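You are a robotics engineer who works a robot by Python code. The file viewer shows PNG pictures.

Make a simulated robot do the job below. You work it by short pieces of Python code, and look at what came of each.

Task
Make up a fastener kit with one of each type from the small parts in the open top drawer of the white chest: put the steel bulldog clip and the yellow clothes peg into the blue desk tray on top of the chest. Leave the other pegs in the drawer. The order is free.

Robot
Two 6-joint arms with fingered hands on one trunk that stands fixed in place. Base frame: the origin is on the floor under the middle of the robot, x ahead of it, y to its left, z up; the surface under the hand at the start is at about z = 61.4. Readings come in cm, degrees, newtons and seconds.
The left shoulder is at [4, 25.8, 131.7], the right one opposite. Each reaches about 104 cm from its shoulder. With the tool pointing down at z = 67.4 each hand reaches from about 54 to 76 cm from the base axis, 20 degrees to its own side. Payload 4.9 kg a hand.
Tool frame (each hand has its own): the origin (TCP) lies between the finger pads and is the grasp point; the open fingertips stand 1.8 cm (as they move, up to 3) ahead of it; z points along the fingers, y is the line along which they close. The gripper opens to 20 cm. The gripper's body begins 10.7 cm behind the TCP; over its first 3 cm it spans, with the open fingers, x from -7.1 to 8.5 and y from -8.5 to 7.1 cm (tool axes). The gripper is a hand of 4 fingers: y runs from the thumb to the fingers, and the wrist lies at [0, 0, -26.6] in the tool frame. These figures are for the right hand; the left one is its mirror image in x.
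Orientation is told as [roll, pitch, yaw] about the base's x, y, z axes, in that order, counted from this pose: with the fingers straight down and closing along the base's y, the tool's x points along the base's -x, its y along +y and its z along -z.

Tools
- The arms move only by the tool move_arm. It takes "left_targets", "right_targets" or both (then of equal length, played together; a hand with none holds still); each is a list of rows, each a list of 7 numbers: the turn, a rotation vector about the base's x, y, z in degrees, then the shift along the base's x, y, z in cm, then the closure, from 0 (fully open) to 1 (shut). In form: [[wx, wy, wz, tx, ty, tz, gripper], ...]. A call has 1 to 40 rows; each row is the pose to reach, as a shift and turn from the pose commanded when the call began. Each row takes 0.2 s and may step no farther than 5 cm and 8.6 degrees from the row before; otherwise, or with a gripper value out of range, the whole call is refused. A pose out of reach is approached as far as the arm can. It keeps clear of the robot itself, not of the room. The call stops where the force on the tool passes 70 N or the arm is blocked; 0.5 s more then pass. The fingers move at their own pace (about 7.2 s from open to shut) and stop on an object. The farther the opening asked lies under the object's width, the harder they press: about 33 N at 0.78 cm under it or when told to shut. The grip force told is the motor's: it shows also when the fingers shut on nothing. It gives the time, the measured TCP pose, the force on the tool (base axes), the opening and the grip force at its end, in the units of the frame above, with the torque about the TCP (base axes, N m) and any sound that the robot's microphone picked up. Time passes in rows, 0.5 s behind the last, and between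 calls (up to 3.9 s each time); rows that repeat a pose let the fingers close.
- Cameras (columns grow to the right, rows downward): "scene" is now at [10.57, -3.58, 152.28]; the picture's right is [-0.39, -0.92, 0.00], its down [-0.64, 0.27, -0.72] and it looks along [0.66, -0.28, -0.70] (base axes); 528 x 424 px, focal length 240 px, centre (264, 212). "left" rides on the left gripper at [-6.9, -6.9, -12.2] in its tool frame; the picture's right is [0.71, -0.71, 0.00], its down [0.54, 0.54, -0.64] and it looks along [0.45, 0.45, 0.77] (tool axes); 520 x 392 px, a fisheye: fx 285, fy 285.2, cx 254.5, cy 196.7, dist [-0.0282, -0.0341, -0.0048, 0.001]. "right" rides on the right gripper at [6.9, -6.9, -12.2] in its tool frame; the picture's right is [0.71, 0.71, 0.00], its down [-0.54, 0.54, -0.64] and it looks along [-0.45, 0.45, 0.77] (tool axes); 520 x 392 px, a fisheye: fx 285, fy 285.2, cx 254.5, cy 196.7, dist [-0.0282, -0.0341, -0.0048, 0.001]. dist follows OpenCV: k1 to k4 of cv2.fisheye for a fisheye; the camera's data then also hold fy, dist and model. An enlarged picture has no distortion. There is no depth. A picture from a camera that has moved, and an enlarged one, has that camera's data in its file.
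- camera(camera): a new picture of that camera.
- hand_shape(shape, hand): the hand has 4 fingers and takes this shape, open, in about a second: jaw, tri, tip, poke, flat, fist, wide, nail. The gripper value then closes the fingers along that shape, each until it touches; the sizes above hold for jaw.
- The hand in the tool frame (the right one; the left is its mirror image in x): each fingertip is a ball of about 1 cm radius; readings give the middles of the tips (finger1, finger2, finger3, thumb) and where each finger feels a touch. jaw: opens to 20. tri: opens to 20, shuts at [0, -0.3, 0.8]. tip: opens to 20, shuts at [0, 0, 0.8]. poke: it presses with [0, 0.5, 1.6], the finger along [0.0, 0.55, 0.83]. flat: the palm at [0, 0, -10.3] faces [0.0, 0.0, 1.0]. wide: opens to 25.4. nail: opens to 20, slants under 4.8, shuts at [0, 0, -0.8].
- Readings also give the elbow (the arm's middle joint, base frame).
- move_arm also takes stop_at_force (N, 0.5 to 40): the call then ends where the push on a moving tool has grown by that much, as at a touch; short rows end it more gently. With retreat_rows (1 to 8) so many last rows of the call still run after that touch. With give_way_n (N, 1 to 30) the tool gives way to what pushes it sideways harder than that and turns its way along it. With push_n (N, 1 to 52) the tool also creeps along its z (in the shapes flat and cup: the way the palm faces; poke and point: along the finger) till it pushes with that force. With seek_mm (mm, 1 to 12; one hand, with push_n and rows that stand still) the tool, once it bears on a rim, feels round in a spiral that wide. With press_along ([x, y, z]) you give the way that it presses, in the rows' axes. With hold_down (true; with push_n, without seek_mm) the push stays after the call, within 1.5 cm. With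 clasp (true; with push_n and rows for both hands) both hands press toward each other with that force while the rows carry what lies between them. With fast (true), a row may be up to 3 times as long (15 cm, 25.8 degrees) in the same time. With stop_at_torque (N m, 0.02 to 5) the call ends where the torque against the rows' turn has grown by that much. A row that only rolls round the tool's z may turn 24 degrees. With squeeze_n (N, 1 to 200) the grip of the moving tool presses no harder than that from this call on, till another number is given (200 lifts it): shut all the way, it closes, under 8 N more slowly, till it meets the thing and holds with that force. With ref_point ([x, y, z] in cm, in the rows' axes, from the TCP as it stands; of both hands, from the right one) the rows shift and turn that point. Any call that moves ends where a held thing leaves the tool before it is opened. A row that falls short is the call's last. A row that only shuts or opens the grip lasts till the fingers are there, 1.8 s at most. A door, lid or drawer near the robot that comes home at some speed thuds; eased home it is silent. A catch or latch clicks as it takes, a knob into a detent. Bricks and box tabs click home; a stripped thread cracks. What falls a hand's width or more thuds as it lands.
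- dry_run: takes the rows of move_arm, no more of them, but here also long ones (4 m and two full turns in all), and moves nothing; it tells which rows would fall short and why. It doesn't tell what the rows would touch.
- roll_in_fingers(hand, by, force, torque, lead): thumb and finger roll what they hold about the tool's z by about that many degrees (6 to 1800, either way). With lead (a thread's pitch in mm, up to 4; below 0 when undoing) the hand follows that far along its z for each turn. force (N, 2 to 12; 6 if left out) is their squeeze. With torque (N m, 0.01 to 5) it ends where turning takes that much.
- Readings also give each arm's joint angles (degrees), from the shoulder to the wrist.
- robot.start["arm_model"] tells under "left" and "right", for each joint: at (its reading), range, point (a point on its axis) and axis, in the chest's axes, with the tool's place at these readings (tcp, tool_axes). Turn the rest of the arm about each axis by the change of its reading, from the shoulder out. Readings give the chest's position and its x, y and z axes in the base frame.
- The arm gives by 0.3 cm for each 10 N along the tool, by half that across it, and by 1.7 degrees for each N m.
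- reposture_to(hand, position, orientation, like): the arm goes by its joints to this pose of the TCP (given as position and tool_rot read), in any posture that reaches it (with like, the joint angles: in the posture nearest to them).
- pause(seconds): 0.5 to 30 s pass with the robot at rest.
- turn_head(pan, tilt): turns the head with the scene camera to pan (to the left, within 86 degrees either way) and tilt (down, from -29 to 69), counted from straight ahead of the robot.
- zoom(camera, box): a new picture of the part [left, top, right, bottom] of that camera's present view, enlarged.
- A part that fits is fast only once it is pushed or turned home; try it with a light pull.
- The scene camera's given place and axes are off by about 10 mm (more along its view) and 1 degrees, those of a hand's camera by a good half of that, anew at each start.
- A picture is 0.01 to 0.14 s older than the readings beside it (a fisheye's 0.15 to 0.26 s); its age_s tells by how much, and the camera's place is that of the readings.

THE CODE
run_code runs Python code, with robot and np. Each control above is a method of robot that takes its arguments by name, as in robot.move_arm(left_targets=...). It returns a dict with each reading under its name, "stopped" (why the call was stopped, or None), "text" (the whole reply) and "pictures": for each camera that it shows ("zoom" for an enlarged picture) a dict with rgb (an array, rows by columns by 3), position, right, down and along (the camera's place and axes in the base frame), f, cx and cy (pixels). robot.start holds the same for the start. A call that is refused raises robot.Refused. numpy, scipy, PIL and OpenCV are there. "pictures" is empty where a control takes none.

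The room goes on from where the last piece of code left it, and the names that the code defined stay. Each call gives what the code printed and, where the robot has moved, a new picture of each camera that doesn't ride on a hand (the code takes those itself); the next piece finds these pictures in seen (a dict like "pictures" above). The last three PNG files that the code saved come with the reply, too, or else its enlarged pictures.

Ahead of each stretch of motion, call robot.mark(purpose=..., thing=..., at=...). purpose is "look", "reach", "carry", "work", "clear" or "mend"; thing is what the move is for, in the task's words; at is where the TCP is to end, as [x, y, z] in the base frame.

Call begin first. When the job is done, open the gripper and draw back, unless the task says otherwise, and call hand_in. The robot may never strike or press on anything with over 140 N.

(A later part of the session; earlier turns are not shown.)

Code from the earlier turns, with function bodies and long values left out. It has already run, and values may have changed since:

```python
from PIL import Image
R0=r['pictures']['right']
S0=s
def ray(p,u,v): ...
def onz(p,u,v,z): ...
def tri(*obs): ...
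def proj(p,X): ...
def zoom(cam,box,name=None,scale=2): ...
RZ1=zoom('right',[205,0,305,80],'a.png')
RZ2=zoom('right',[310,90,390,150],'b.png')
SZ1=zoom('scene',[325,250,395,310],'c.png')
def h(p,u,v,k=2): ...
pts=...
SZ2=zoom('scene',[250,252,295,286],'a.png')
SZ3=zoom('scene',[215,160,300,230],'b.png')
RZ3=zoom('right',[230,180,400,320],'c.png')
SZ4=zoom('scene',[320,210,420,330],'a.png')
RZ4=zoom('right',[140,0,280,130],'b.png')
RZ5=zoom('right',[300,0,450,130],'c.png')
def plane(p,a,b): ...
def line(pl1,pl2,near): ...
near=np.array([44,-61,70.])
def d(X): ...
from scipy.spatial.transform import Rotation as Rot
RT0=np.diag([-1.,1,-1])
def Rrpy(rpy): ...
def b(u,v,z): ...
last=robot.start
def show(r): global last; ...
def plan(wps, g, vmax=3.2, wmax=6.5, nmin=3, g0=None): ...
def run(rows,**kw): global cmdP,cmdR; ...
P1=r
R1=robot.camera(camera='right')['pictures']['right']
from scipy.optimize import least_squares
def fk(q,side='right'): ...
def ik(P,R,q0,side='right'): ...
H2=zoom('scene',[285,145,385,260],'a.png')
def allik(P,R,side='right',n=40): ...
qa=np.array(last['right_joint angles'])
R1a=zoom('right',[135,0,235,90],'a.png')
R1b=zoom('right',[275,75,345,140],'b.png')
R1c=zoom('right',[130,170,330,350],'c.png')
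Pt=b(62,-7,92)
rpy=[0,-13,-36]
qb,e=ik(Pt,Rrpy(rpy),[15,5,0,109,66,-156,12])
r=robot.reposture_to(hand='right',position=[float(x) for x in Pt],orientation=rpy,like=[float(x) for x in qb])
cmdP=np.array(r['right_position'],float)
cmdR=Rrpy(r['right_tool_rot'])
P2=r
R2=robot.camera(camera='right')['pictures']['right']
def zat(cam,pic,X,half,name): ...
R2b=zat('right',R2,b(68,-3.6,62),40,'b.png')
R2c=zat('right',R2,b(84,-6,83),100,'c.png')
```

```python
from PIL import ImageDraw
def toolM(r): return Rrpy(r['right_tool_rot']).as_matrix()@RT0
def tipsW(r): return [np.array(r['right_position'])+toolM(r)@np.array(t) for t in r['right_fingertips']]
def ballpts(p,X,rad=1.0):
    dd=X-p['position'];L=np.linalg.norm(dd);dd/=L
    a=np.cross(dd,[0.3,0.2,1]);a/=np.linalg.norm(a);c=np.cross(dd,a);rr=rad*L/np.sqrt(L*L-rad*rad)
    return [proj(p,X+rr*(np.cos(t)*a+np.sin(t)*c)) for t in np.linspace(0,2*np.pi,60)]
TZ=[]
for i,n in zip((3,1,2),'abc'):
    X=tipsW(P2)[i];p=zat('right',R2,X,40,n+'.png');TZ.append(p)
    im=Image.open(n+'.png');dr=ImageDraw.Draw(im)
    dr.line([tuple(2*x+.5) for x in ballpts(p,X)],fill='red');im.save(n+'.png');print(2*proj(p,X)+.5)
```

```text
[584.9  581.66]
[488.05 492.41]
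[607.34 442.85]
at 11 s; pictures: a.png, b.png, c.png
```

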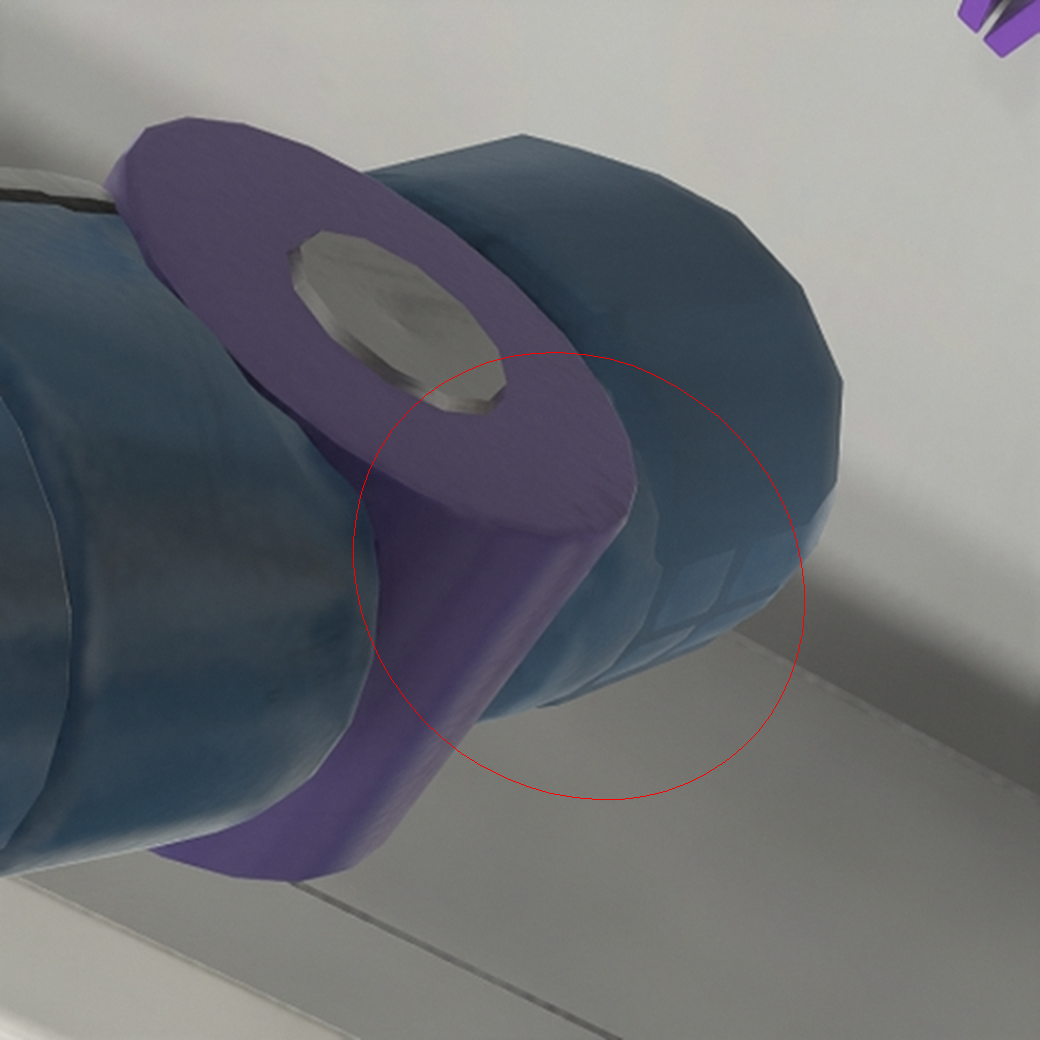

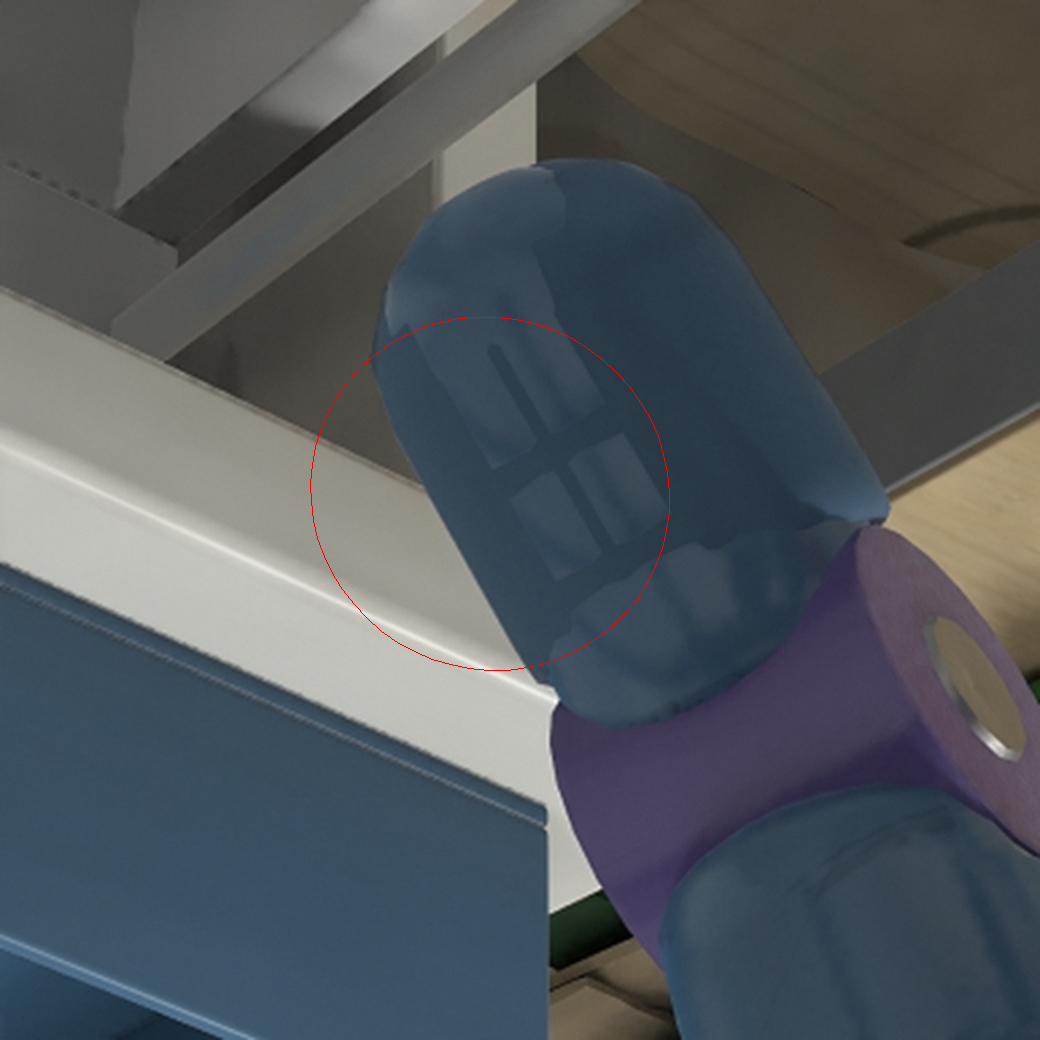

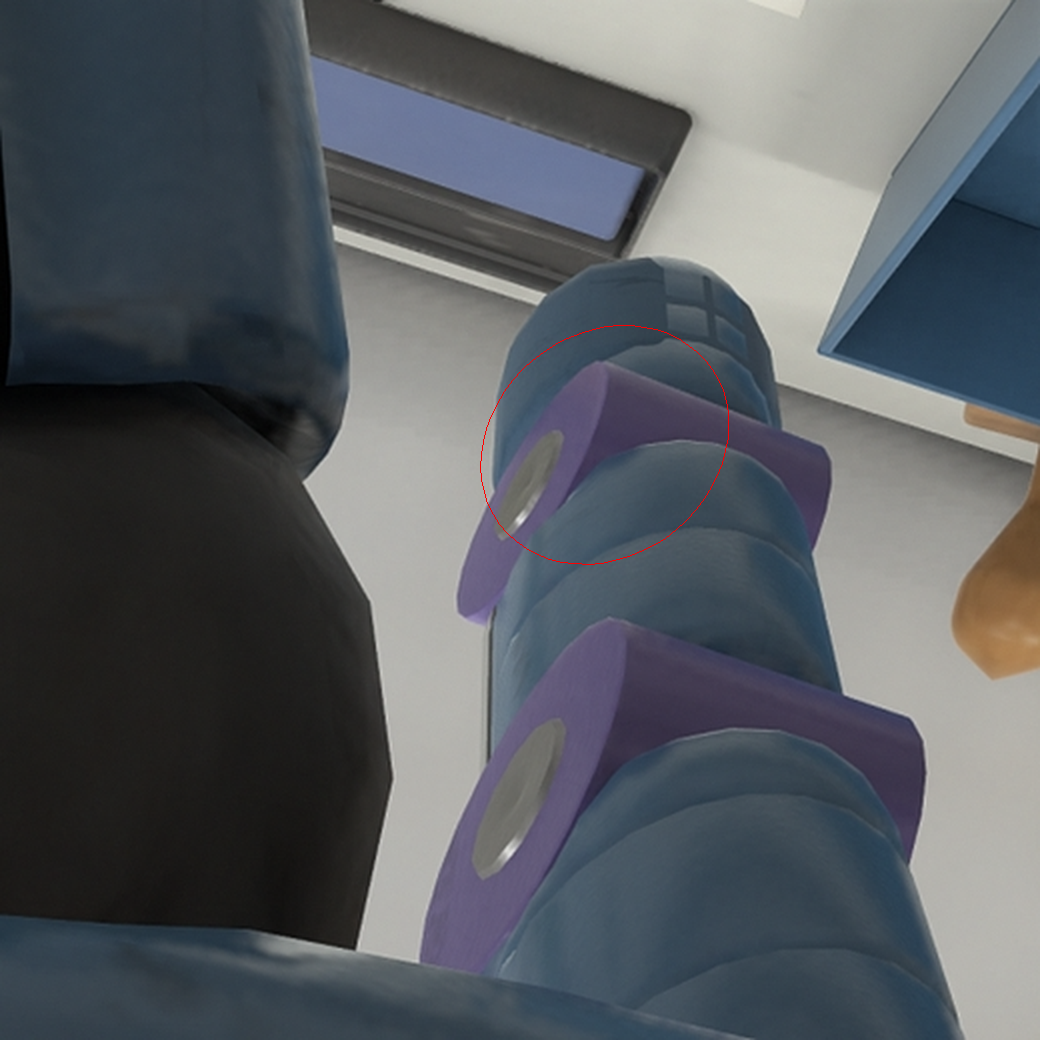

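```python
OBS=[]  # (name, cam, pic, u, v, sigma_rad)
def ob(cam,p,k=2,sig=.0012,**kw):
    for n,(u,v) in kw.items():
        _,uu,vv=h(p,u,v,k);OBS.append((n,cam,p,uu,vv,sig))
for n,(a,c) in pts.items(): ob('r',RZ1,**{n:a});ob('s',SZ1,**{n:c})
ob('r',RZ2,hole=(347,744),jawR=(423,395),jawL=(640,599),topR=(394,466),topL=(609,668),hR=(428,592),hL=(492,650))
ob('s',SZ2,hole=(522,292),jawR=(716,654),jawL=(307,634),topR=(719,546),topL=(309,528),hR=(577,473),hL=(458,468))
ob('r',RZ3,tFR=(505,323),tFRb=(485,237),tFL=(864,519),tBL=(404,798),tBR=(72,678),inBL=(392,720),topcorner=(891,423),card=(371,221),card2=(253,343),card3=(181,402),card4=(86,497),card5=(78,74))
ob('s',SZ3,tFR=(793,613),tFRb=(788,708),tFL=(186,618),tBL=(247,136),tBR=(749,133),inBL=(262,224),topcorner=(133,762),card=(897,670),card2=(870,522),card3=(869,444),card4=(846,319))
ob('r',R1a,y_tip=(316,419),y_piv=(315,208),p_tip=(556,379),p_l2=(773,36),r_tip=(456,832),r_l1=(433,459),r_l2=(581,524),w_tip=(682,956),w_l1=(860,698),w_l2=(951,820))
ob('r',RZ4,w_tip=(879,806),w_l1=(1025,663))
ob('r',R1b,hole=(330,829),jawR=(377,274),jawL=(777,573),topR=(331,389),topL=(733,680),hR=(420,582),hL=(537,665))
ob('r',R1c,tFR=(712,373),tFRb=(708,274),tBR=(384,727),inBL=(751,736),card=(584,266),card2=(499,393),card3=(443,451),card4=(379,547),card5=(221,132))
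ob('r',R2b,hole=(336,752),jawR=(389,167),jawL=(811,511),topR=(323,291),topL=(746,623),hR=(418,501),hL=(542,595))
ob('r',R2c,tFR=(603,490),tFRb=(645,365),tBR=(407,742),tBL=(802,870),inBL=(813,783),card=(507,340),card2=(460,454),card3=(427,499),card4=(396,575))
KNOWN={}
for (i,uv),p in zip([(3,(590,405)),(1,(568,350)),(2,(635,388))],TZ):
    KNOWN[f'k{i}']=tipsW(P2)[i];ob('r',p,sig=.005,**{f'k{i}':uv})
def corr(p,x):
    M=np.array([p['right'],p['down'],p['along']]).T
    M2=M@Rot.from_rotvec(x[:3],degrees=True).as_matrix()
    q=dict(p);q['position']=np.array(p['position'])+M@x[3:6];q['right'],q['down'],q['along']=M2.T
    return q
def BA(verbose=True):
    global CAL,PT
    names=sorted({o[0] for o in OBS if o[0] not in KNOWN and sum(1 for x in OBS if x[0]==o[0])>1})
    X0=np.array([tri(*[(o[2],o[3],o[4]) for o in OBS if o[0]==n])[0] for n in names])
    obs=[o for o in OBS if o[0] in names or o[0] in KNOWN]
    pre=[]
    for n,c,p,u,v,sg in obs:
        M=np.array([p['right'],p['down'],p['along']]).T;o,dd=ray(p,u,v);pre.append((M,o,M.T@dd))
    def f(x):
        cal={'r':x[:6],'s':x[6:12]};Rs={c:Rot.from_rotvec(cal[c][:3],degrees=True).as_matrix() for c in cal}
        P=dict(zip(names,x[12:].reshape(-1,3)));P.update(KNOWN);res=[x[:3]/.5,x[3:6]/.5,x[6:9]/.8,x[9:12]/1.0]
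        for (n,c,p,u,v,sg),(M,o,dc) in zip(obs,pre):
            e=P[n]-(o+M@cal[c][3:]);res.append((e/np.linalg.norm(e)-M@Rs[c]@dc)/sg)
        return np.concatenate(res)
    s_=least_squares(f,np.r_[np.zeros(12),X0.ravel()],loss='soft_l1',f_scale=2)
    CAL={'r':s_.x[:6],'s':s_.x[6:12]};PT=dict(zip(names,s_.x[12:].reshape(-1,3)))
    print(CAL,'rms',np.sqrt(np.mean(s_.fun**2)))
    rr=np.linalg.norm(s_.fun[12:].reshape(-1,3),axis=1)
    print([(o[0],o[1],round(x,1)) for o,x in zip(obs,rr) if x>2])
    if verbose:
        for n in names: print(n,d(PT[n]))
BA()
cr=lambda p:corr(p,CAL['r']); cs=lambda p:corr(p,CAL['s'])
print('front inner top',[d(x) for x in line(plane(cs(SZ4),(0,689),(792,679)),plane(cr(RZ5),(203,0),(545,432)),b(44,-20,79))])
print('walltop',d(line(plane(cs(SZ1),(520,0),(820,797)),plane(cr(RZ4),(828,0),(395,868)),near)[0]))
print('rail',d(line(plane(cs(SZ1),(582,0),(889,797)),plane(cr(RZ4),(783,0),(369,850)),near)[0]))
print('floorline',[d(x) for x in line(plane(cs(SZ1),(370,0),(637,797)),plane(cr(R1a),(218,40),(47,880)),near)])
print('barrel',d(tri(h(cr(RZ2),355,486),h(cr(R1b),285,427))[0]))
```

```text
{'r': array([ 0.12, -0.1 ,  0.69, -0.2 ,  0.84,  0.21]), 's': array([-0.01,  0.05, -0.06, -0.02, -0.71,  0.21])} rms 0.32794883339015635
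[]
card [ 82.92 -10.38  81.71]
card2 [ 90.53 -10.01  81.75]
card3 [ 95.11 -10.29  81.58]
card4 [102.67  -9.97  81.6 ]
card5 [ 83.61 -23.12  81.59]
hL [68.19 -2.55 62.89]
hR [68.06 -4.72 62.91]
hole [71.47 -3.85 63.56]
inBL [108.7   13.45  81.89]
jawL [65.77  0.25 61.26]
jawR [65.35 -7.19 61.17]
p_l1 [ 56.76 -33.81  62.09]
p_l2 [ 56.87 -30.56  62.04]
p_tip [ 64.29 -32.39  62.11]
r_l1 [ 67.05 -34.27  61.97]
r_l2 [ 66.54 -31.06  61.94]
r_tip [ 74.17 -31.45  62.01]
tBL [109.03  13.79  85.94]
tBR [109.18  -6.29  85.97]
tFL [81.08 13.59 86.18]
tFR [81.21 -6.37 86.17]
tFRb [80.96 -6.49 81.88]
topL [67.05  0.14 62.57]
topR [66.61 -7.26 62.6 ]
topcorner [79.07 15.66 81.49]
w_l1 [ 66.55 -24.12  61.7 ]
w_tip [ 74.04 -25.56  61.98]
y_legfree [ 60.   -37.16  62.06]
y_legwall [ 60.82 -40.27  62.18]
y_piv [ 64.13 -37.63  62.1 ]
y_tip [ 67.64 -36.67  62.02]
front inner top [array([ 44.6 , -20.01,  79.5 ]), array([ 0.02, -1.  , -0.03])]
walltop [ 63.65 -40.28  71.22]
rail [ 63.62 -41.14  72.99]
floorline [array([ 63.56, -39.9 ,  62.16]), array([-1.  , -0.  ,  0.01])]
barrel [67.51 -7.2  61.76]
at 11 s; pictures: none, as the robot has not moved
```

```python
def toolray(pic,r,u,v,k=2):
    o,dd=ray(*h(cr(pic),u,v,k));M=toolM(r);return M.T@(o-np.array(r['right_position'])),M.T@dd
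def onplane(o,dd,ax,val): return o+dd*(val-o[ax])/dd[ax]
for nm,pic,r,uv,ax,val in [('th PIP open',R0,robot.start,(113,188),0,1.25),('th DIP open',R0,robot.start,(172,90),0,1.2),('th PIP 11',R2,P2,(132,189),0,1.25),('th DIP 11',R2,P2,(289,173),0,1.2),('f1 PIP open',R0,robot.start,(906,181),1,-1.25),('f1 DIP open',R0,robot.start,(838,84),1,-1.2),('f1 PIP park',R2,P2,(958,173),1,-1.25),('f1 DIP park',R2,P2,(936,56),1,-1.2)]:
    print(nm,onplane(*toolray(pic,r,*uv),ax,val))
M=toolM(P1)
for nm,uv,val in [('th PIP',(711,485),1.25),('th DIP',(637,546),1.2),('th tip',(602,572),0),('f2 base',(341,312),0),('f2 PIP',(257,421),1.25),('f2 DIP',(271,497),1.2),('f2 tip',(311,523),0)]:
    o,dd=ray(*h(cs(H2),*uv));print(nm,onplane(M.T@(o-np.array(P1['right_position'])),M.T@dd,0,val))
```

```text
th PIP open [ 1.25 -9.3  -6.48]
th DIP open [  1.2  -10.6   -2.95]
th PIP 11 [ 1.25 -8.91 -5.71]
th DIP 11 [ 1.2  -7.21 -2.17]
f1 PIP open [ 9.05 -1.25 -5.93]
f1 DIP open [10.38 -1.2  -1.95]
f1 PIP park [ 9.86 -1.25 -6.69]
f1 DIP park [12.55 -1.2  -3.79]
th PIP [ 1.25 -8.92 -5.91]
th DIP [ 1.2  -7.11 -2.1 ]
th tip [ 0.   -6.43  0.79]
f2 base [  0.     5.91 -10.64]
f2 PIP [ 1.25  8.46 -5.64]
f2 DIP [ 1.2   7.46 -1.6 ]
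f2 tip [0.   5.65 0.67]
at 11 s; pictures: none, as the robot has not moved
```

```python
from functools import lru_cache
@lru_cache(None)
def finger(r,z=0.8):
    Ls=np.array([6.0,4.0,2.75])
    def js(x):
        a=np.cumsum([x[0],-x[1],-0.4*x[1]]);return np.vstack([[5.5,-10.7],np.array([5.5,-10.7])+np.cumsum(np.c_[Ls*np.sin(a),Ls*np.cos(a)],axis=0)])
    return js(least_squares(lambda x:js(x)[-1]-[r,z],[.5,.7]).x)
def spheres(rs):
    S=[]
    for nm,dv,(r,z) in zip(['f1','f2','f3','th'],[(1,0),(0,1),(-1,0),(0,-1)],rs):
        J=finger(round(r,1),z)
        for k in range(3):
            for t in np.linspace(0,1,5)[:-1]:
                p=J[k]*(1-t)+J[k+1]*t;S.append((f'{nm}{k}',[dv[0]*p[0],dv[1]*p[0],p[1]],1.45 if t==0 else 1.15))
        S.append((nm+'tip',[dv[0]*r,dv[1]*r,z],1.0))
    for a in np.arange(0,360,22.5):
        c,s_=np.cos(np.radians(a)),np.sin(np.radians(a))
        S.append(('palm',[5*c,5*s_,-12.4],2.1));S.append(('palm2',[4*c,4*s_,-15],2.3))
    S+= [('wrist',[0,0,-19],4.5),('wrist',[0,0,-26.6],6.5),('cam',[7.3,-7.3,-12.8],2.3)]
    return S
def boxd(p,lo,hi):
    q=np.maximum(np.array(lo)-p,p-np.array(hi));return np.linalg.norm(np.maximum(q,0))+min(q.max(),0)
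BOX={'front':([42.2,-45,59],[44.8,15,79.9]),'frontin':([44,-41.5,60],[45.9,11.5,71.2]),'top':([78.9,-110,79.6],[130,15.7,81.7]),
'rwall':([44,-41.5,60],[87,-40.3,71.3]),'rrail':([44,-41.6,72.5],[87,-40.65,73.5]),'lwall':([44,10.1,60],[87,11.5,73.5]),'back':([86.2,-41,60],[87.5,11,74]),
'trayF':([81,-6.4,81.7],[81.4,13.7,86.2]),'trayR':([81,-6.5,81.7],[109.2,-6.1,86.2]),'trayL':([81,13.4,81.7],[109.2,13.8,86.2]),'trayB':([108.8,-6.4,81.7],[109.2,13.7,86.2])}
def clear(P,R,rs):
    M=R.as_matrix()@RT0;best={}
    for nm,p,rad in spheres(rs):
        w=d(P+M@np.array(p))
        for bn,(lo,hi) in BOX.items():
            c=boxd(w,lo,hi)-rad
            if bn not in best or c<best[bn][0]: best[bn]=(round(float(c),1),nm,bn)
    return sorted(best.values())[:3]
def tipshape(gap): return [(14.55,-1.33),(gap/2+1,.8),(14.55,-1.33),(gap/2+1,.8)]
def jawshape(gap): return [(gap/2+1,.8)]*4
def check(rows,shape,gap=None):
    for w in rows:
        P=cmdP+np.array(w[3:6]);R=Rot.from_rotvec(w[:3],degrees=True)*cmdR
        print(d(P).round(1),clear(P,R,shape(gap if gap is not None else 20*(1-w[6]))))
    t=robot.dry_run(right_targets=rows)['text'];print(t);return 'short' not in t
rows=plan([(b(61.8,-5,79),Rrpy([0,-8,-36])),(b(63,-4,72.5),Rrpy([0,-6,-31])),(b(67.4,-3.55,66.5),Rrpy([0,-4,-25.3]))],0.52)
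ok=check(rows,tipshape)
```

```text
[61.9 -6.9 91.2] [(8.9, 'f1tip', 'front'), (10.6, 'f3tip', 'trayF'), (10.6, 'f3tip', 'trayR')]
[61.8 -6.6 89.5] [(7.4, 'f1tip', 'front'), (9.1, 'f3tip', 'trayF'), (9.1, 'f3tip', 'trayR')]
[61.7 -6.2 87.1] [(5.4, 'f1tip', 'front'), (7.1, 'f3tip', 'trayR'), (7.2, 'f3tip', 'trayF')]
[61.7 -5.7 84.2] [(3.2, 'f1tip', 'front'), (5.5, 'f3tip', 'trayF'), (5.5, 'f3tip', 'trayR')]
[61.7 -5.3 81.4] [(1.8, 'f1tip', 'front'), (3.7, 'f3tip', 'top'), (5.0, 'f3tip', 'trayF')]
[61.8 -4.9 78.5] [(1.9, 'f1tip', 'front'), (2.3, 'f3tip', 'top'), (4.7, 'f3tip', 'trayF')]
[62.2 -4.5 75.6] [(1.9, 'f3tip', 'top'), (2.1, 'f1tip', 'front'), (3.5, 'f1tip', 'frontin')]
[62.9 -4.1 72.9] [(1.9, 'f1tip', 'frontin'), (2.7, 'f1tip', 'front'), (3.0, 'f32', 'top')]
[64.  -3.8 70.4] [(2.6, 'f1tip', 'frontin'), (3.7, 'f1tip', 'front'), (4.0, 'f32', 'top')]
[65.5 -3.6 68.4] [(4.0, 'f21', 'lwall'), (4.1, 'f1tip', 'frontin'), (4.5, 'f31', 'top')]
[66.7 -3.6 67.1] [(3.9, 'f21', 'lwall'), (4.1, 'f3tip', 'back'), (4.7, 'f31', 'top')]
[67.4 -3.6 66.5] [(3.4, 'f3tip', 'back'), (3.9, 'f21', 'lwall'), (4.9, 'f30', 'top')]
every row is in reach
right fingertips at the last pose, as now bent (base frame): [[48.0, -22.2, 66.8], [64.1, -22.6, 65.7], [74.3, -34.7, 68.8], [58.5, -34.4, 65.7]]
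at 11 s; pictures: scene
```

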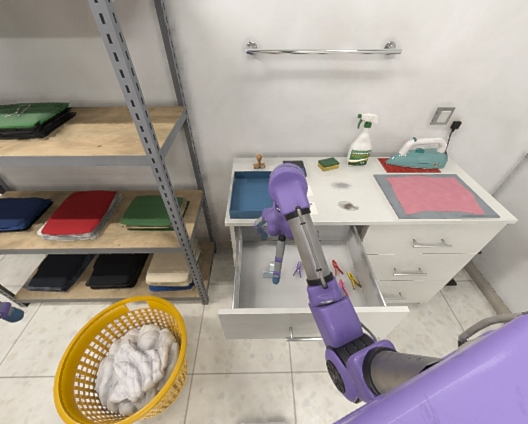

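```python
robot.mark(purpose='reach',thing='steel bulldog clip',at=[float(x) for x in b(67.6,-3.55,63.1)])
rows=plan([(b(61.8,-5,79),Rrpy([0,-8,-36])),(b(63,-4,72.5),Rrpy([0,-6,-31])),(b(67.4,-3.55,66.0),Rrpy([0,-4,-25.3]))],0.52,vmax=2.4)
r=run(rows);P3=r
def rpic(name='a.png'):
    p=robot.camera(camera='right')['pictures']['right']
    Image.fromarray(p['rgb']).resize((1040,784),Image.LANCZOS).save(name);return p
R3=rpic()
R3b=zat('right',cr(R3),b(68,-3.6,63),100,'b.png')
for n in ['hole','jawR','jawL','topR','topL','hR','hL']: print(n,2*proj(cr(R3b),PT[n])+.5)
print([d(x) for x in tipsW(r)])
```

```text
stopped None
clock 14.9
right_position [61.26, -28.37, 66.08]
right_tool_rot [0.0, -4.0, -25.3]
right_ft_force [0.1, 0.0, -0.1]
right_torque [-0.03, 0.01, -0.03]
right_finger_gap 9.68
right_gripper_force 0.1
right_fingertips [[14.32, 0.09, -1.07], [0.06, 5.71, 0.79], [-14.57, -0.05, -1.32], [-0.1, -5.78, 0.77]]
right_joint angles [20.3, 1.9, 0.0, 66.8, 31.1, -100.4, -34.4]
right_elbow [20.2, -26.92, 97.75]
right joints allow a turn about the tool's z of [200.0, -130.0]
uvz [67.43 -3.36 66.08]
hole [359.44 721.97]
jawR [453.14 199.52]
jawL [811.61 558.46]
topR [375.56 313.77]
topL [751.67 655.14]
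hR [458.59 521.08]
hL [569.55 613.99]
[array([53.1 , -2.44, 66.15]), array([67.75,  2.34, 65.29]), array([81.84, -4.24, 68.41]), array([67.25, -9.14, 65.32])]
at 15 s; pictures: scene, a.png, b.png
```

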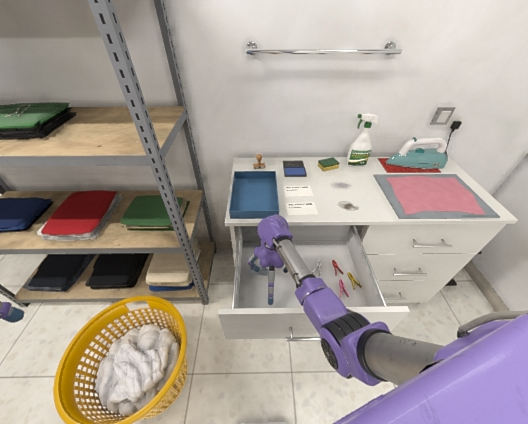

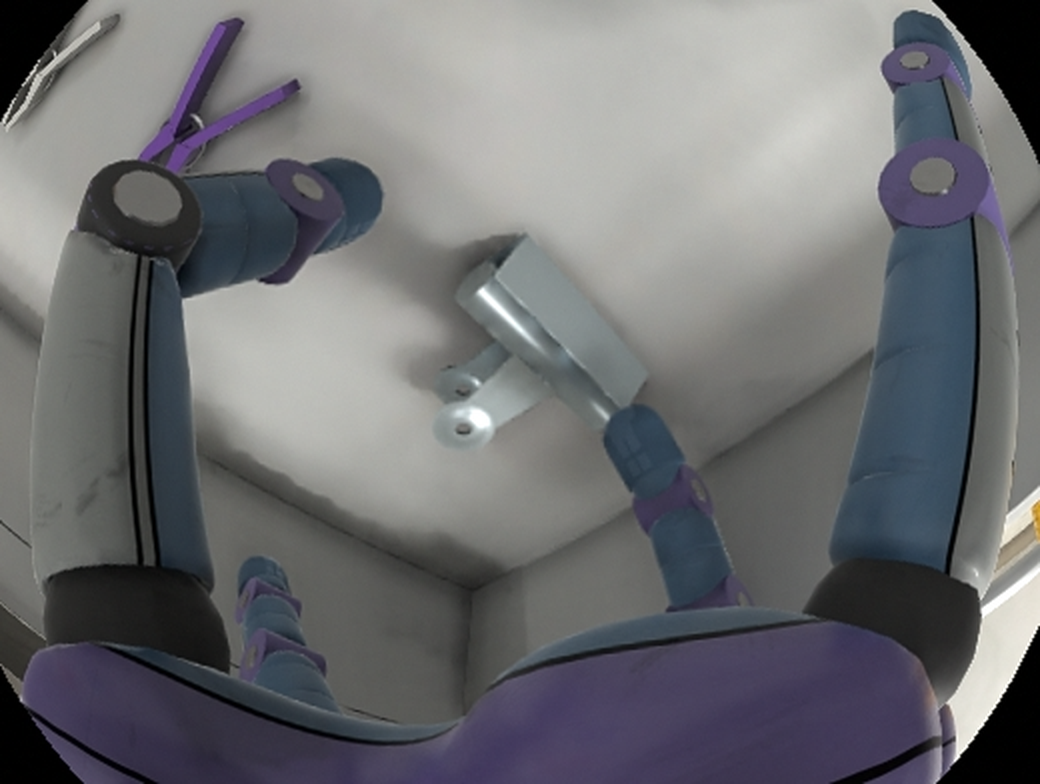

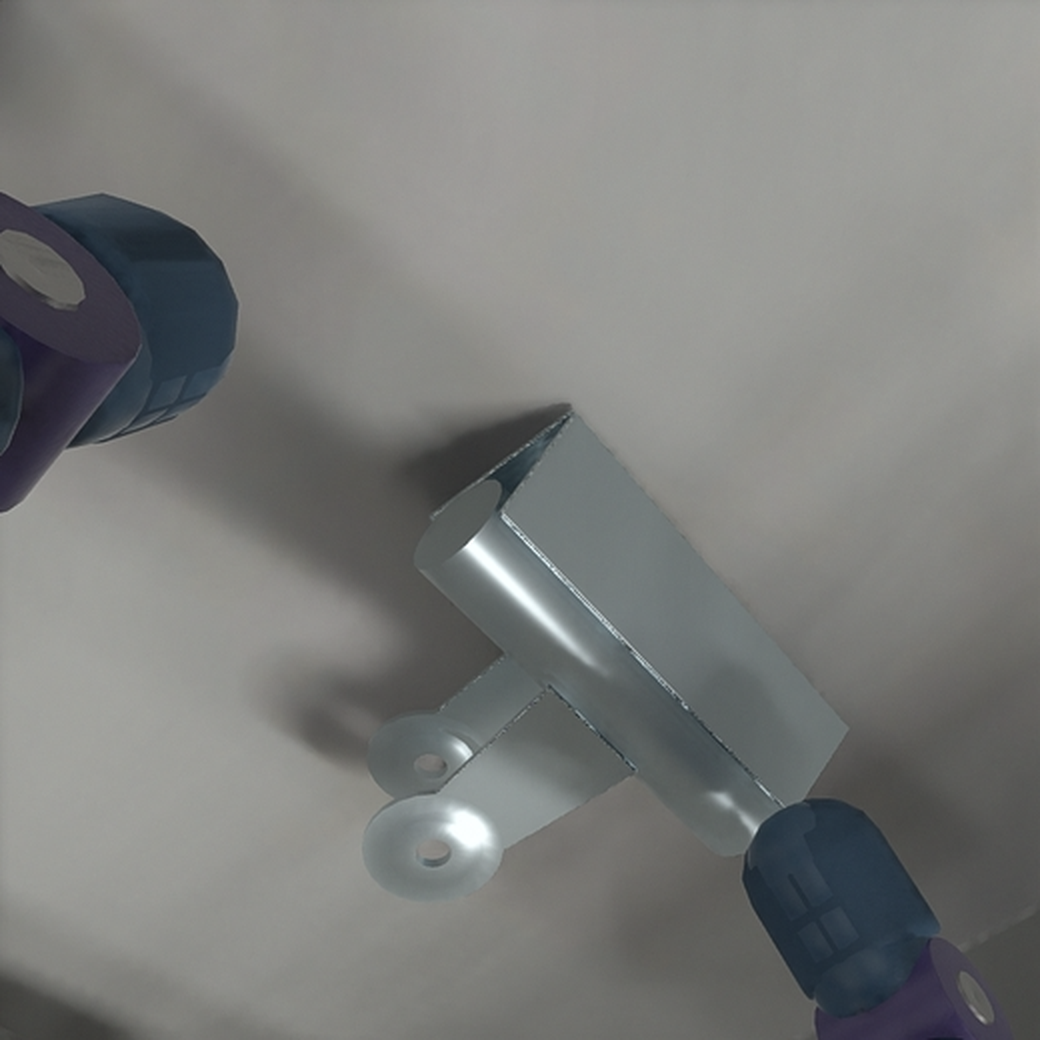

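```python
print(r['text'])
print({k:v for k,v in R3b.items() if k!='rgb'})
for n,uv,uv2 in [('hole',(433,851),(463,428)),('jawR',(574,413),(527,236)),('jawL',(849,727),(648,377)),('topR',(501,515),(496,275))]:
    print(n,d(PT[n]),d(onz(*h(cr(R3b),*uv),PT[n][2])),d(onz(*h(cr(R3),*uv2),PT[n][2])))
print('purple legs now',d(onz(*h(cr(R3),230,25),62)),d(onz(*h(cr(R3),292,92),62)))
print('purple legs before',d(onz(*h(cr(R2),441,43),62)),d(onz(*h(cr(R2),472,68),62)))
print('corner now',d(onz(*h(cr(R3),472,590),61.1)),'before',d(onz(*h(cr(R2),581,345),61.1)))
Image.fromarray(np.abs(seen['scene']['rgb'].astype(int)-S0['rgb']).astype(np.uint8)).resize((1056,848)).save('c.png')
```

```text
clock: 14.9
left_position: [44.3, 40.51, 109.79]
left_tool_rot: [0.1, 0.0, 0.0]
left_ft_force: [-0.5, 0.4, 0.0]
left_torque: [-0.03, 0.03, 0.01]
left_finger_gap: 19.99
left_gripper_force: 0.1
left_shape: jaw
left_fingertips: [[-11.0, 0.04, 0.83], [0.04, 10.95, 0.77], [11.06, 0.02, 0.76], [0.03, -11.04, 0.79]]
left_joint angles: [-10.7, 129.6, 0.0, 121.8, -80.0, 71.5, -82.1]
left_elbow: [11.65, 54.84, 154.21]
right_position: [61.26, -28.37, 66.08]
right_tool_rot: [0.0, -4.0, -25.3]
right_ft_force: [0.1, 0.0, -0.1]
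right_torque: [-0.03, 0.01, -0.03]
right_finger_gap: 9.68
right_gripper_force: 0.1
right_shape: tip
right_fingertips: [[14.32, 0.09, -1.07], [0.06, 5.71, 0.79], [-14.57, -0.05, -1.32], [-0.1, -5.78, 0.77]]
right_joint angles: [20.3, 1.9, 0.0, 66.8, 31.1, -100.4, -34.4]
right_elbow: [20.2, -26.92, 97.75]
right joints allow a turn about the tool's z of: [200.0, -130.0]
chest position: [0.0, -0.09, 131.76]
chest axes: [[1.0, 0.0, 0.0], [0.0, 1.0, 0.0], [0.0, 0.0, 1.0]]
head pan, tilt: [-22.7, 44.1]
{'position': array([ 51.29, -31.4 ,  77.48]), 'right': array([-0.34,  0.94, -0.05]), 'down': array([0.68, 0.28, 0.68]), 'along': array([ 0.65,  0.19, -0.73]), 'f': 628.9, 'cx': 266.2, 'cy': 386.5, 'age_s': 0.203}
hole [71.47 -3.85 63.56] [72.93 -1.29 63.56] [72.93 -1.36 63.56]
jawR [65.35 -7.19 61.17] [66.48 -4.06 61.17] [66.52 -4.05 61.17]
jawL [65.77  0.25 61.26] [67.57  3.34 61.26] [67.73  3.44 61.26]
topR [66.61 -7.26 62.6 ] [67.75 -4.25 62.6 ] [67.64 -4.31 62.6 ]
purple legs now [ 66.08 -16.09  62.  ] [ 66.89 -12.91  62.  ]
purple legs before [ 65.84 -15.9   62.  ] [ 66.54 -12.91  62.  ]
corner now [86.75  9.64 61.1 ] before [85.98  9.61 61.1 ]
at 15 s; pictures: c.png
```

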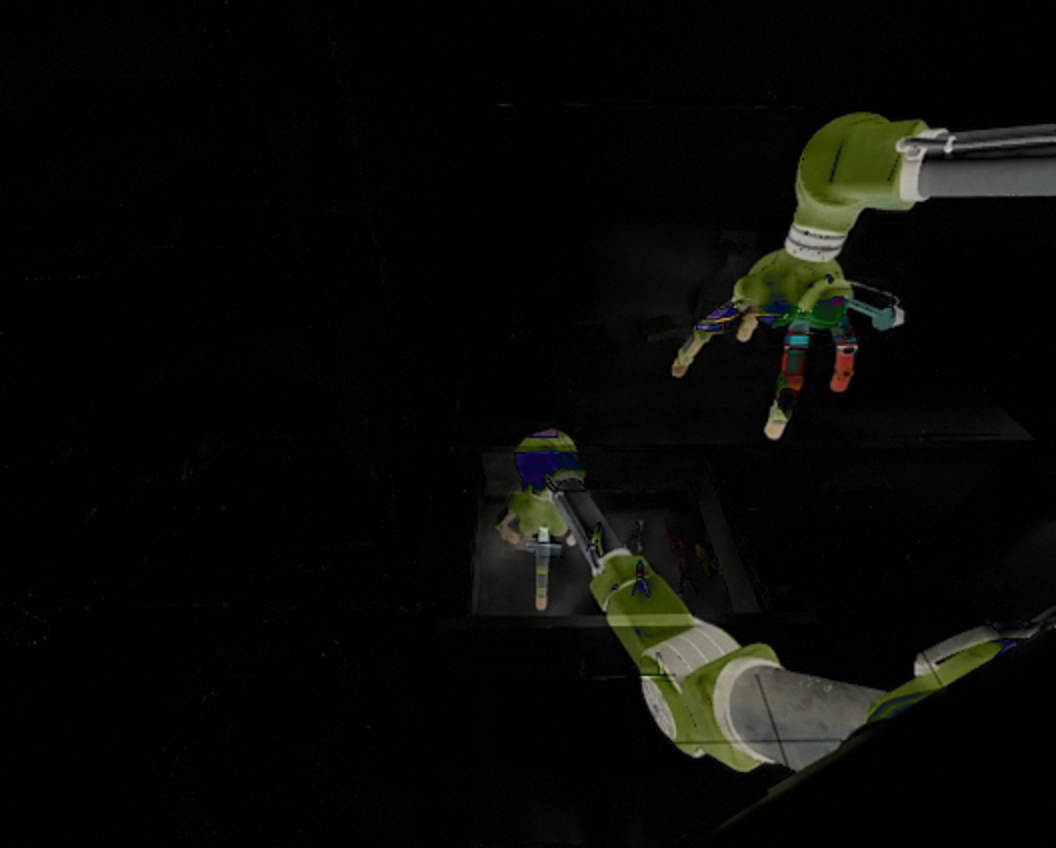

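```python
R3c=zoom('right',[190,90,360,250],'b.png')
for n,X in [('hole',b(72.93,-1.29,63.56)),('jawR',b(66.48,-4.06,61.17)),('jawL',b(67.57,3.34,61.26))]: print(n,2*proj(cr(R3c),X)+.5)
print('barrel end',d(onz(*h(cr(R3b),458,524),61.8)))
print('left floor line',d(onz(*h(cr(R3),868,352),61.1)),d(onz(*h(cr(R3),705,463),61.1)),d(onz(*h(cr(R2),868,55),61.1)),d(onz(*h(cr(R1),840,130),61.1)))
rows=plan([(b(68.8,-0.8,65.2),Rrpy([0,-4,-30.5])),(b(68.95,-0.75,63.1),Rrpy([0,-4,-30.6]))],0.55,vmax=1.5)
ok=check(rows,tipshape)
```

```text
hole [260.25 790.71]
jawR [437.6  239.85]
jawL [782.92 634.75]
barrel end [68.71 -4.34 61.8 ]
left floor line [59.94  9.69 61.1 ] [69.28  9.77 61.1 ] [45.92  9.67 61.1 ] [45.55 10.08 61.1 ]
[67.6 -3.1 66. ] [(3.2, 'f3tip', 'back'), (3.6, 'f21', 'lwall'), (5.1, 'f30', 'top')]
[68.  -2.2 65.9] [(2.7, 'f21', 'lwall'), (2.8, 'f3tip', 'back'), (4.7, 'palm', 'top')]
[68.5 -1.3 65.6] [(1.8, 'f21', 'lwall'), (2.4, 'f3tip', 'back'), (4.3, 'palm', 'top')]
[68.8 -0.8 65.2] [(1.3, 'f21', 'lwall'), (2.1, 'f3tip', 'back'), (4.2, 'palm', 'top')]
[68.9 -0.8 64.4] [(1.3, 'f21', 'lwall'), (2.0, 'f3tip', 'back'), (4.3, 'palm', 'top')]
[68.9 -0.7 63.5] [(1.3, 'f21', 'lwall'), (2.0, 'f3tip', 'back'), (4.7, 'palm', 'top')]
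[69.  -0.8 63.1] [(1.3, 'f21', 'lwall'), (2.0, 'f3tip', 'back'), (4.9, 'palm2', 'top')]
every row is in reach
right fingertips at the last pose, as now bent (base frame): [[51.4, -19.2, 63.2], [66.7, -21.6, 62.3], [76.2, -33.8, 65.4], [60.8, -31.5, 62.3]]
at 15 s; pictures: scene, b.png
```

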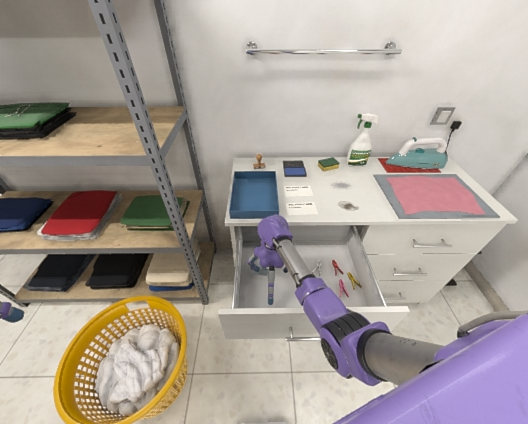

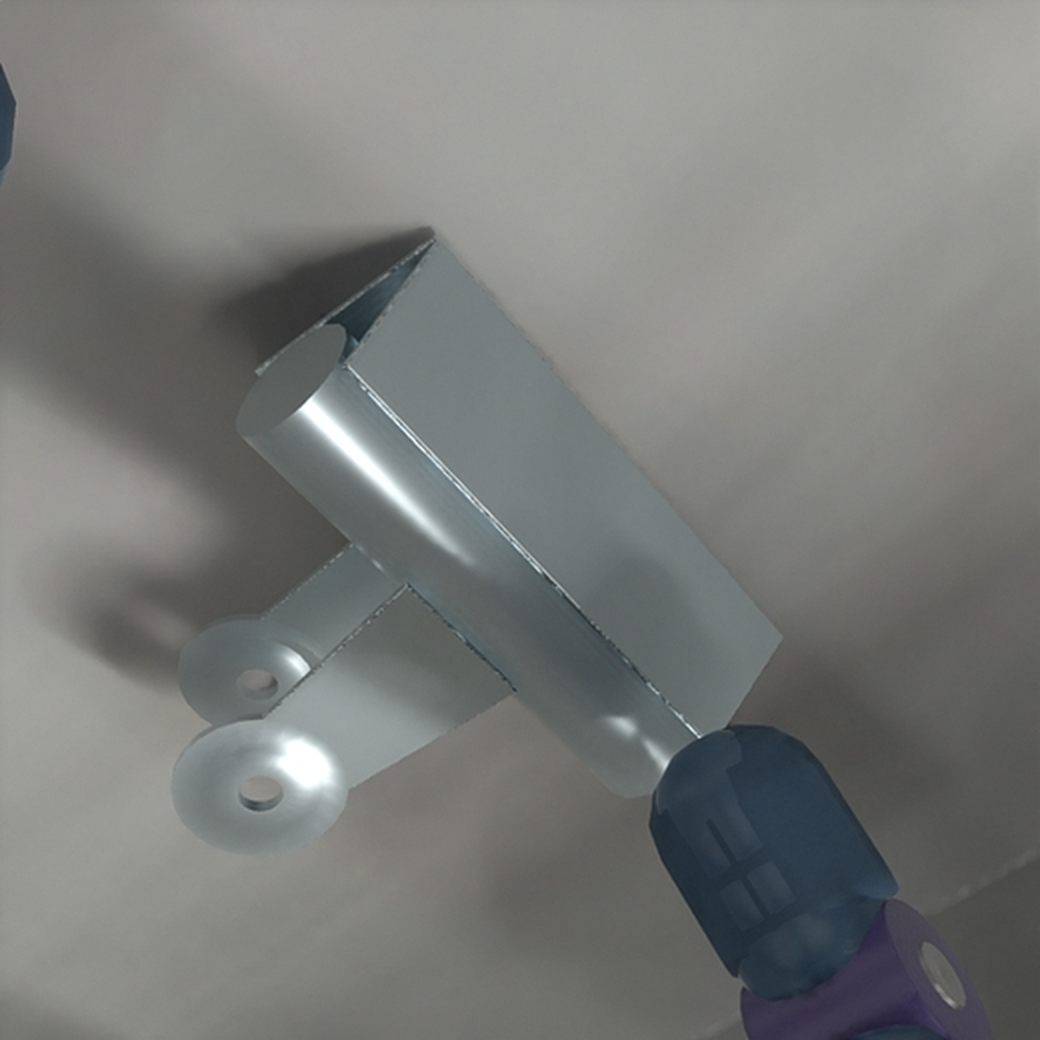

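```python
BOX['lwall']=([44,9.75,60],[87,11.5,73.5])
cmdP=np.array(last['right_position'],float)
robot.mark(purpose='reach',thing='steel bulldog clip',at=[float(x) for x in b(69.1,-0.7,63.0)])
rows=plan([(b(68.9,-0.8,65.2),Rrpy([0,-4,-30.5])),(b(69.1,-0.7,63.0),Rrpy([0,-4,-30.6]))],0.55,vmax=1.5)
r=run(rows,stop_at_force=3);P4=r
R4=rpic()
print([d(x) for x in tipsW(r)])
```

```text
stopped stopped in row 5 (right hand): the force on the tool changed by as much as was asked; the commanded pose now lies on the row's line, as far along as the tool got
clock 17.1
right_position [63.58, -26.6, 65.12]
right_tool_rot [0.2, -4.1, -30.4]
right_ft_force [-0.9, 0.8, 2.6]
right_torque [0.1, -0.01, 0.05]
right_finger_gap 8.91
right_gripper_force 0.0
right_fingertips [[14.57, 0.0, -1.34], [0.02, 5.42, 0.71], [-14.62, -0.02, -1.37], [0.04, -5.39, 0.85]]
right_joint angles [25.1, -0.1, 0.0, 58.4, 27.0, -95.8, -30.3]
right_elbow [22.83, -25.92, 99.58]
right_touch [None, [0.01, 5.39, 1.86], None, None]
right joints allow a turn about the tool's z of [200.0, -140.0]
stopped in row 5 (right hand) the force on the tool changed by as much as was asked; the commanded pose now lies on the row's line, as far along as the tool got
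uvz [68.91 -0.85 65.12]
[array([54.44,  1.29, 65.41]), array([69.74,  4.51, 64.43]), array([83.24, -2.99, 67.53]), array([68.15, -6.18, 64.25])]
at 17 s; pictures: scene, a.png
```

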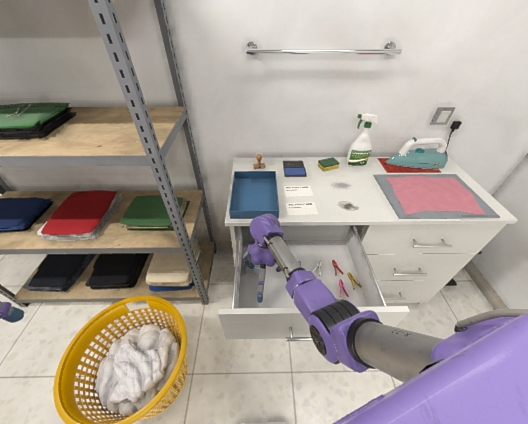

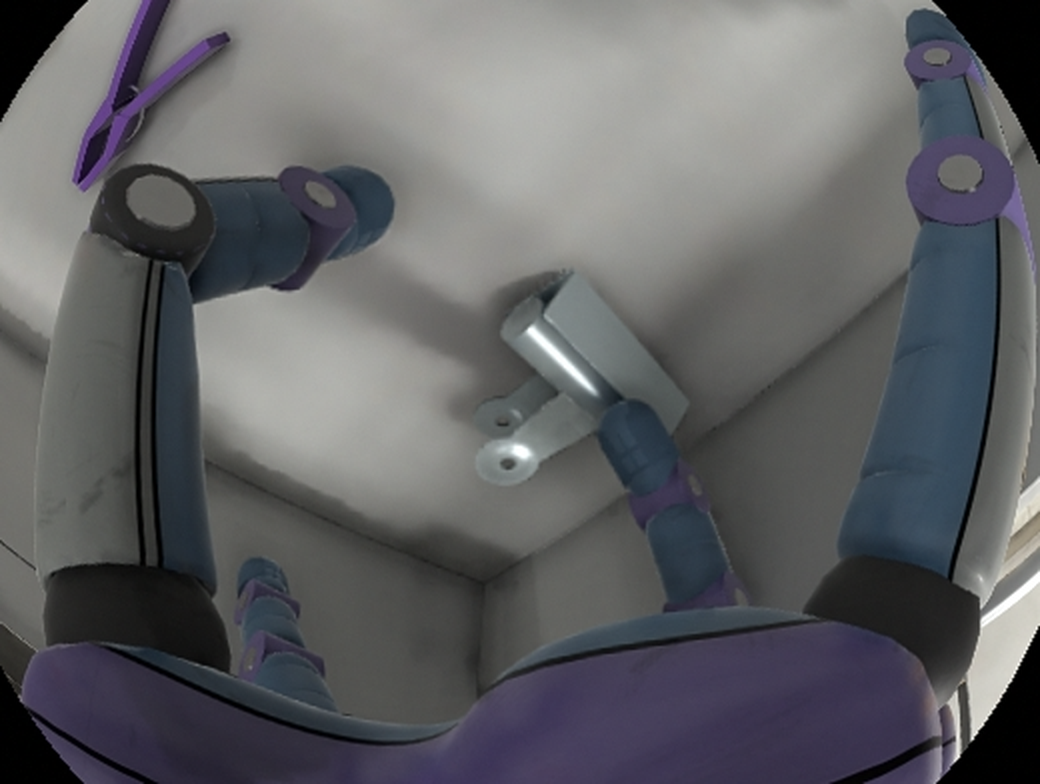

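```python
for n,uv2 in [('hole',(508,463)),('jawR',(574,271)),('jawL',(689,403)),('topR',(544,312))]:
    print(n,d(PT[n]),d(onz(*h(cr(R4),*uv2),PT[n][2])),d(onz(*h(cr(R4),*uv2),PT[n][2]+.4)))
print('purple leg now',d(onz(*h(cr(R4),222,42),62)),'corner',d(onz(*h(cr(R4),485,583),61.1)))
print(d(cr(R4)['position']))
R4b=zoom('right',[215,110,375,265],'b.png')
S4=zoom('scene',[220,205,310,310],'c.png')
```

```text
hole [71.47 -3.85 63.56] [74.34  2.74 63.56] [73.94  2.48 63.96]
jawR [65.35 -7.19 61.17] [67.71  0.45 61.17] [67.54  0.28 61.57]
jawL [65.77  0.25 61.26] [69.33  7.77 61.26] [69.12  7.41 61.66]
topR [66.61 -7.26 62.6 ] [68.8   0.06 62.6 ] [68.59 -0.11 63.  ]
purple leg now [ 66.74 -12.79  62.  ] corner [86.69  9.85 61.1 ]
[60.99 -6.19 77.03]
at 17 s; pictures: b.png, c.png
```

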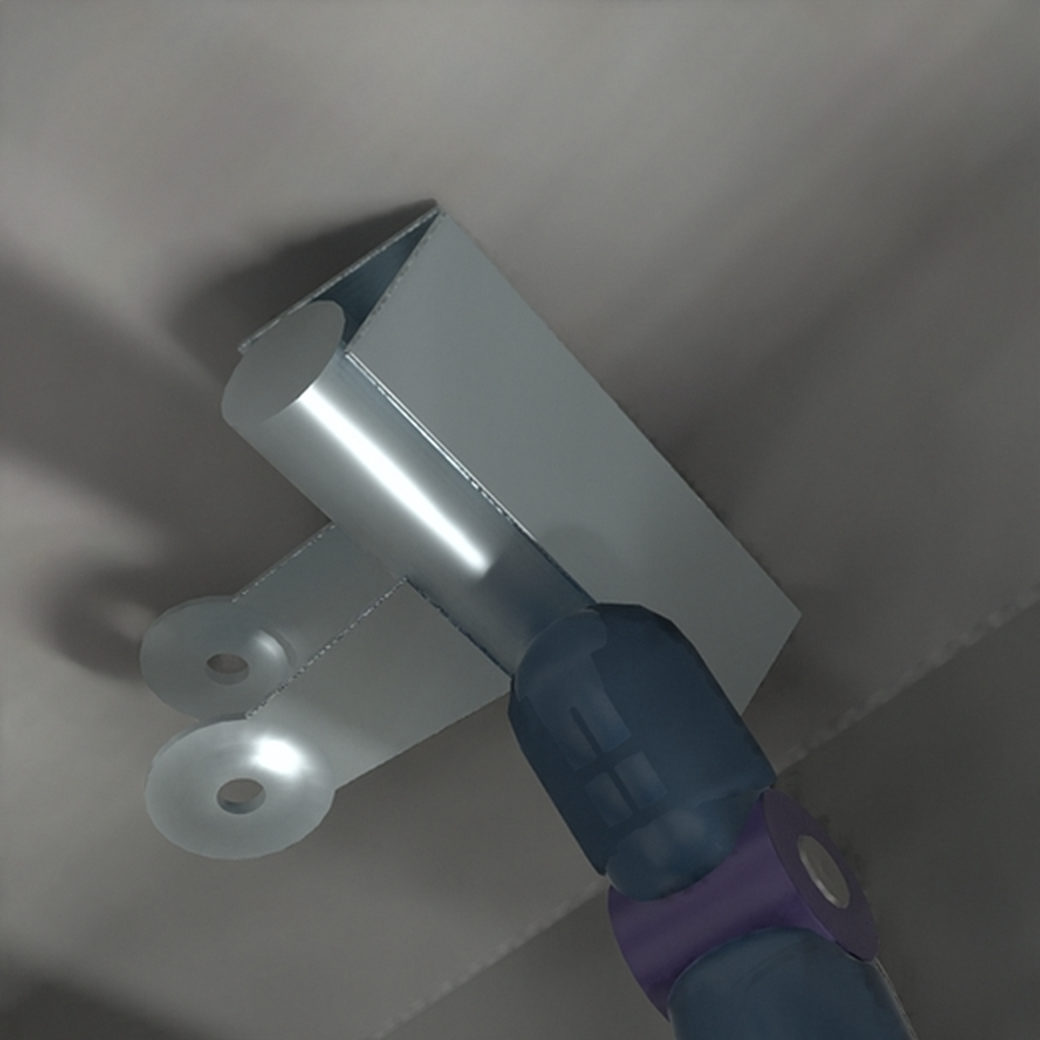

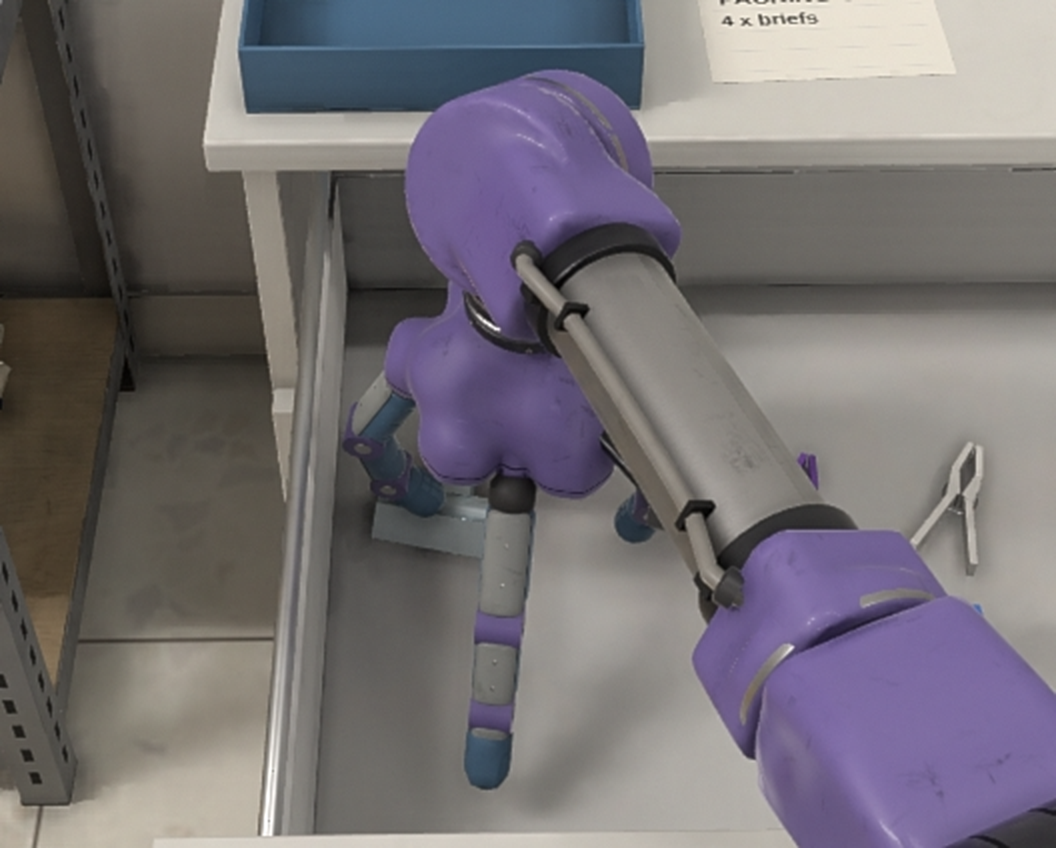

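```python
p0=d(cmdP);tgt=b(p0[0]-1.3,p0[1]-5.5,p0[2])
robot.mark(purpose='mend',thing='steel bulldog clip',at=[float(x) for x in tgt])
rows=plan([(tgt,cmdR)],0.55,vmax=0.8)
r=run(rows,push_n=2.5);P5=r
R5=rpic()
print([d(x) for x in tipsW(r)])
```

```text
stopped None
clock 19.8
right_position [60.4, -31.27, 64.95]
right_tool_rot [0.3, -4.0, -30.5]
right_ft_force [0.6, -0.8, 2.5]
right_torque [0.12, -0.08, -0.01]
right_finger_gap 8.95
right_gripper_force 0.0
right_fingertips [[14.57, 0.0, -1.34], [0.02, 5.42, 0.71], [-14.62, -0.02, -1.37], [0.04, -5.39, 0.85]]
right_joint angles [19.0, 4.7, 0.0, 66.8, 33.0, -98.8, -31.0]
right_elbow [19.36, -28.6, 97.39]
right_touch [None, [-0.03, 5.35, 1.9], None, None]
right joints allow a turn about the tool's z of [200.0, -140.0]
uvz [67.72 -6.37 64.95]
[array([53.25, -4.21, 65.27]), array([68.54, -1.01, 64.27]), array([82.04, -8.54, 67.34]), array([ 66.94, -11.7 ,  64.07])]
at 20 s; pictures: scene, a.png
```

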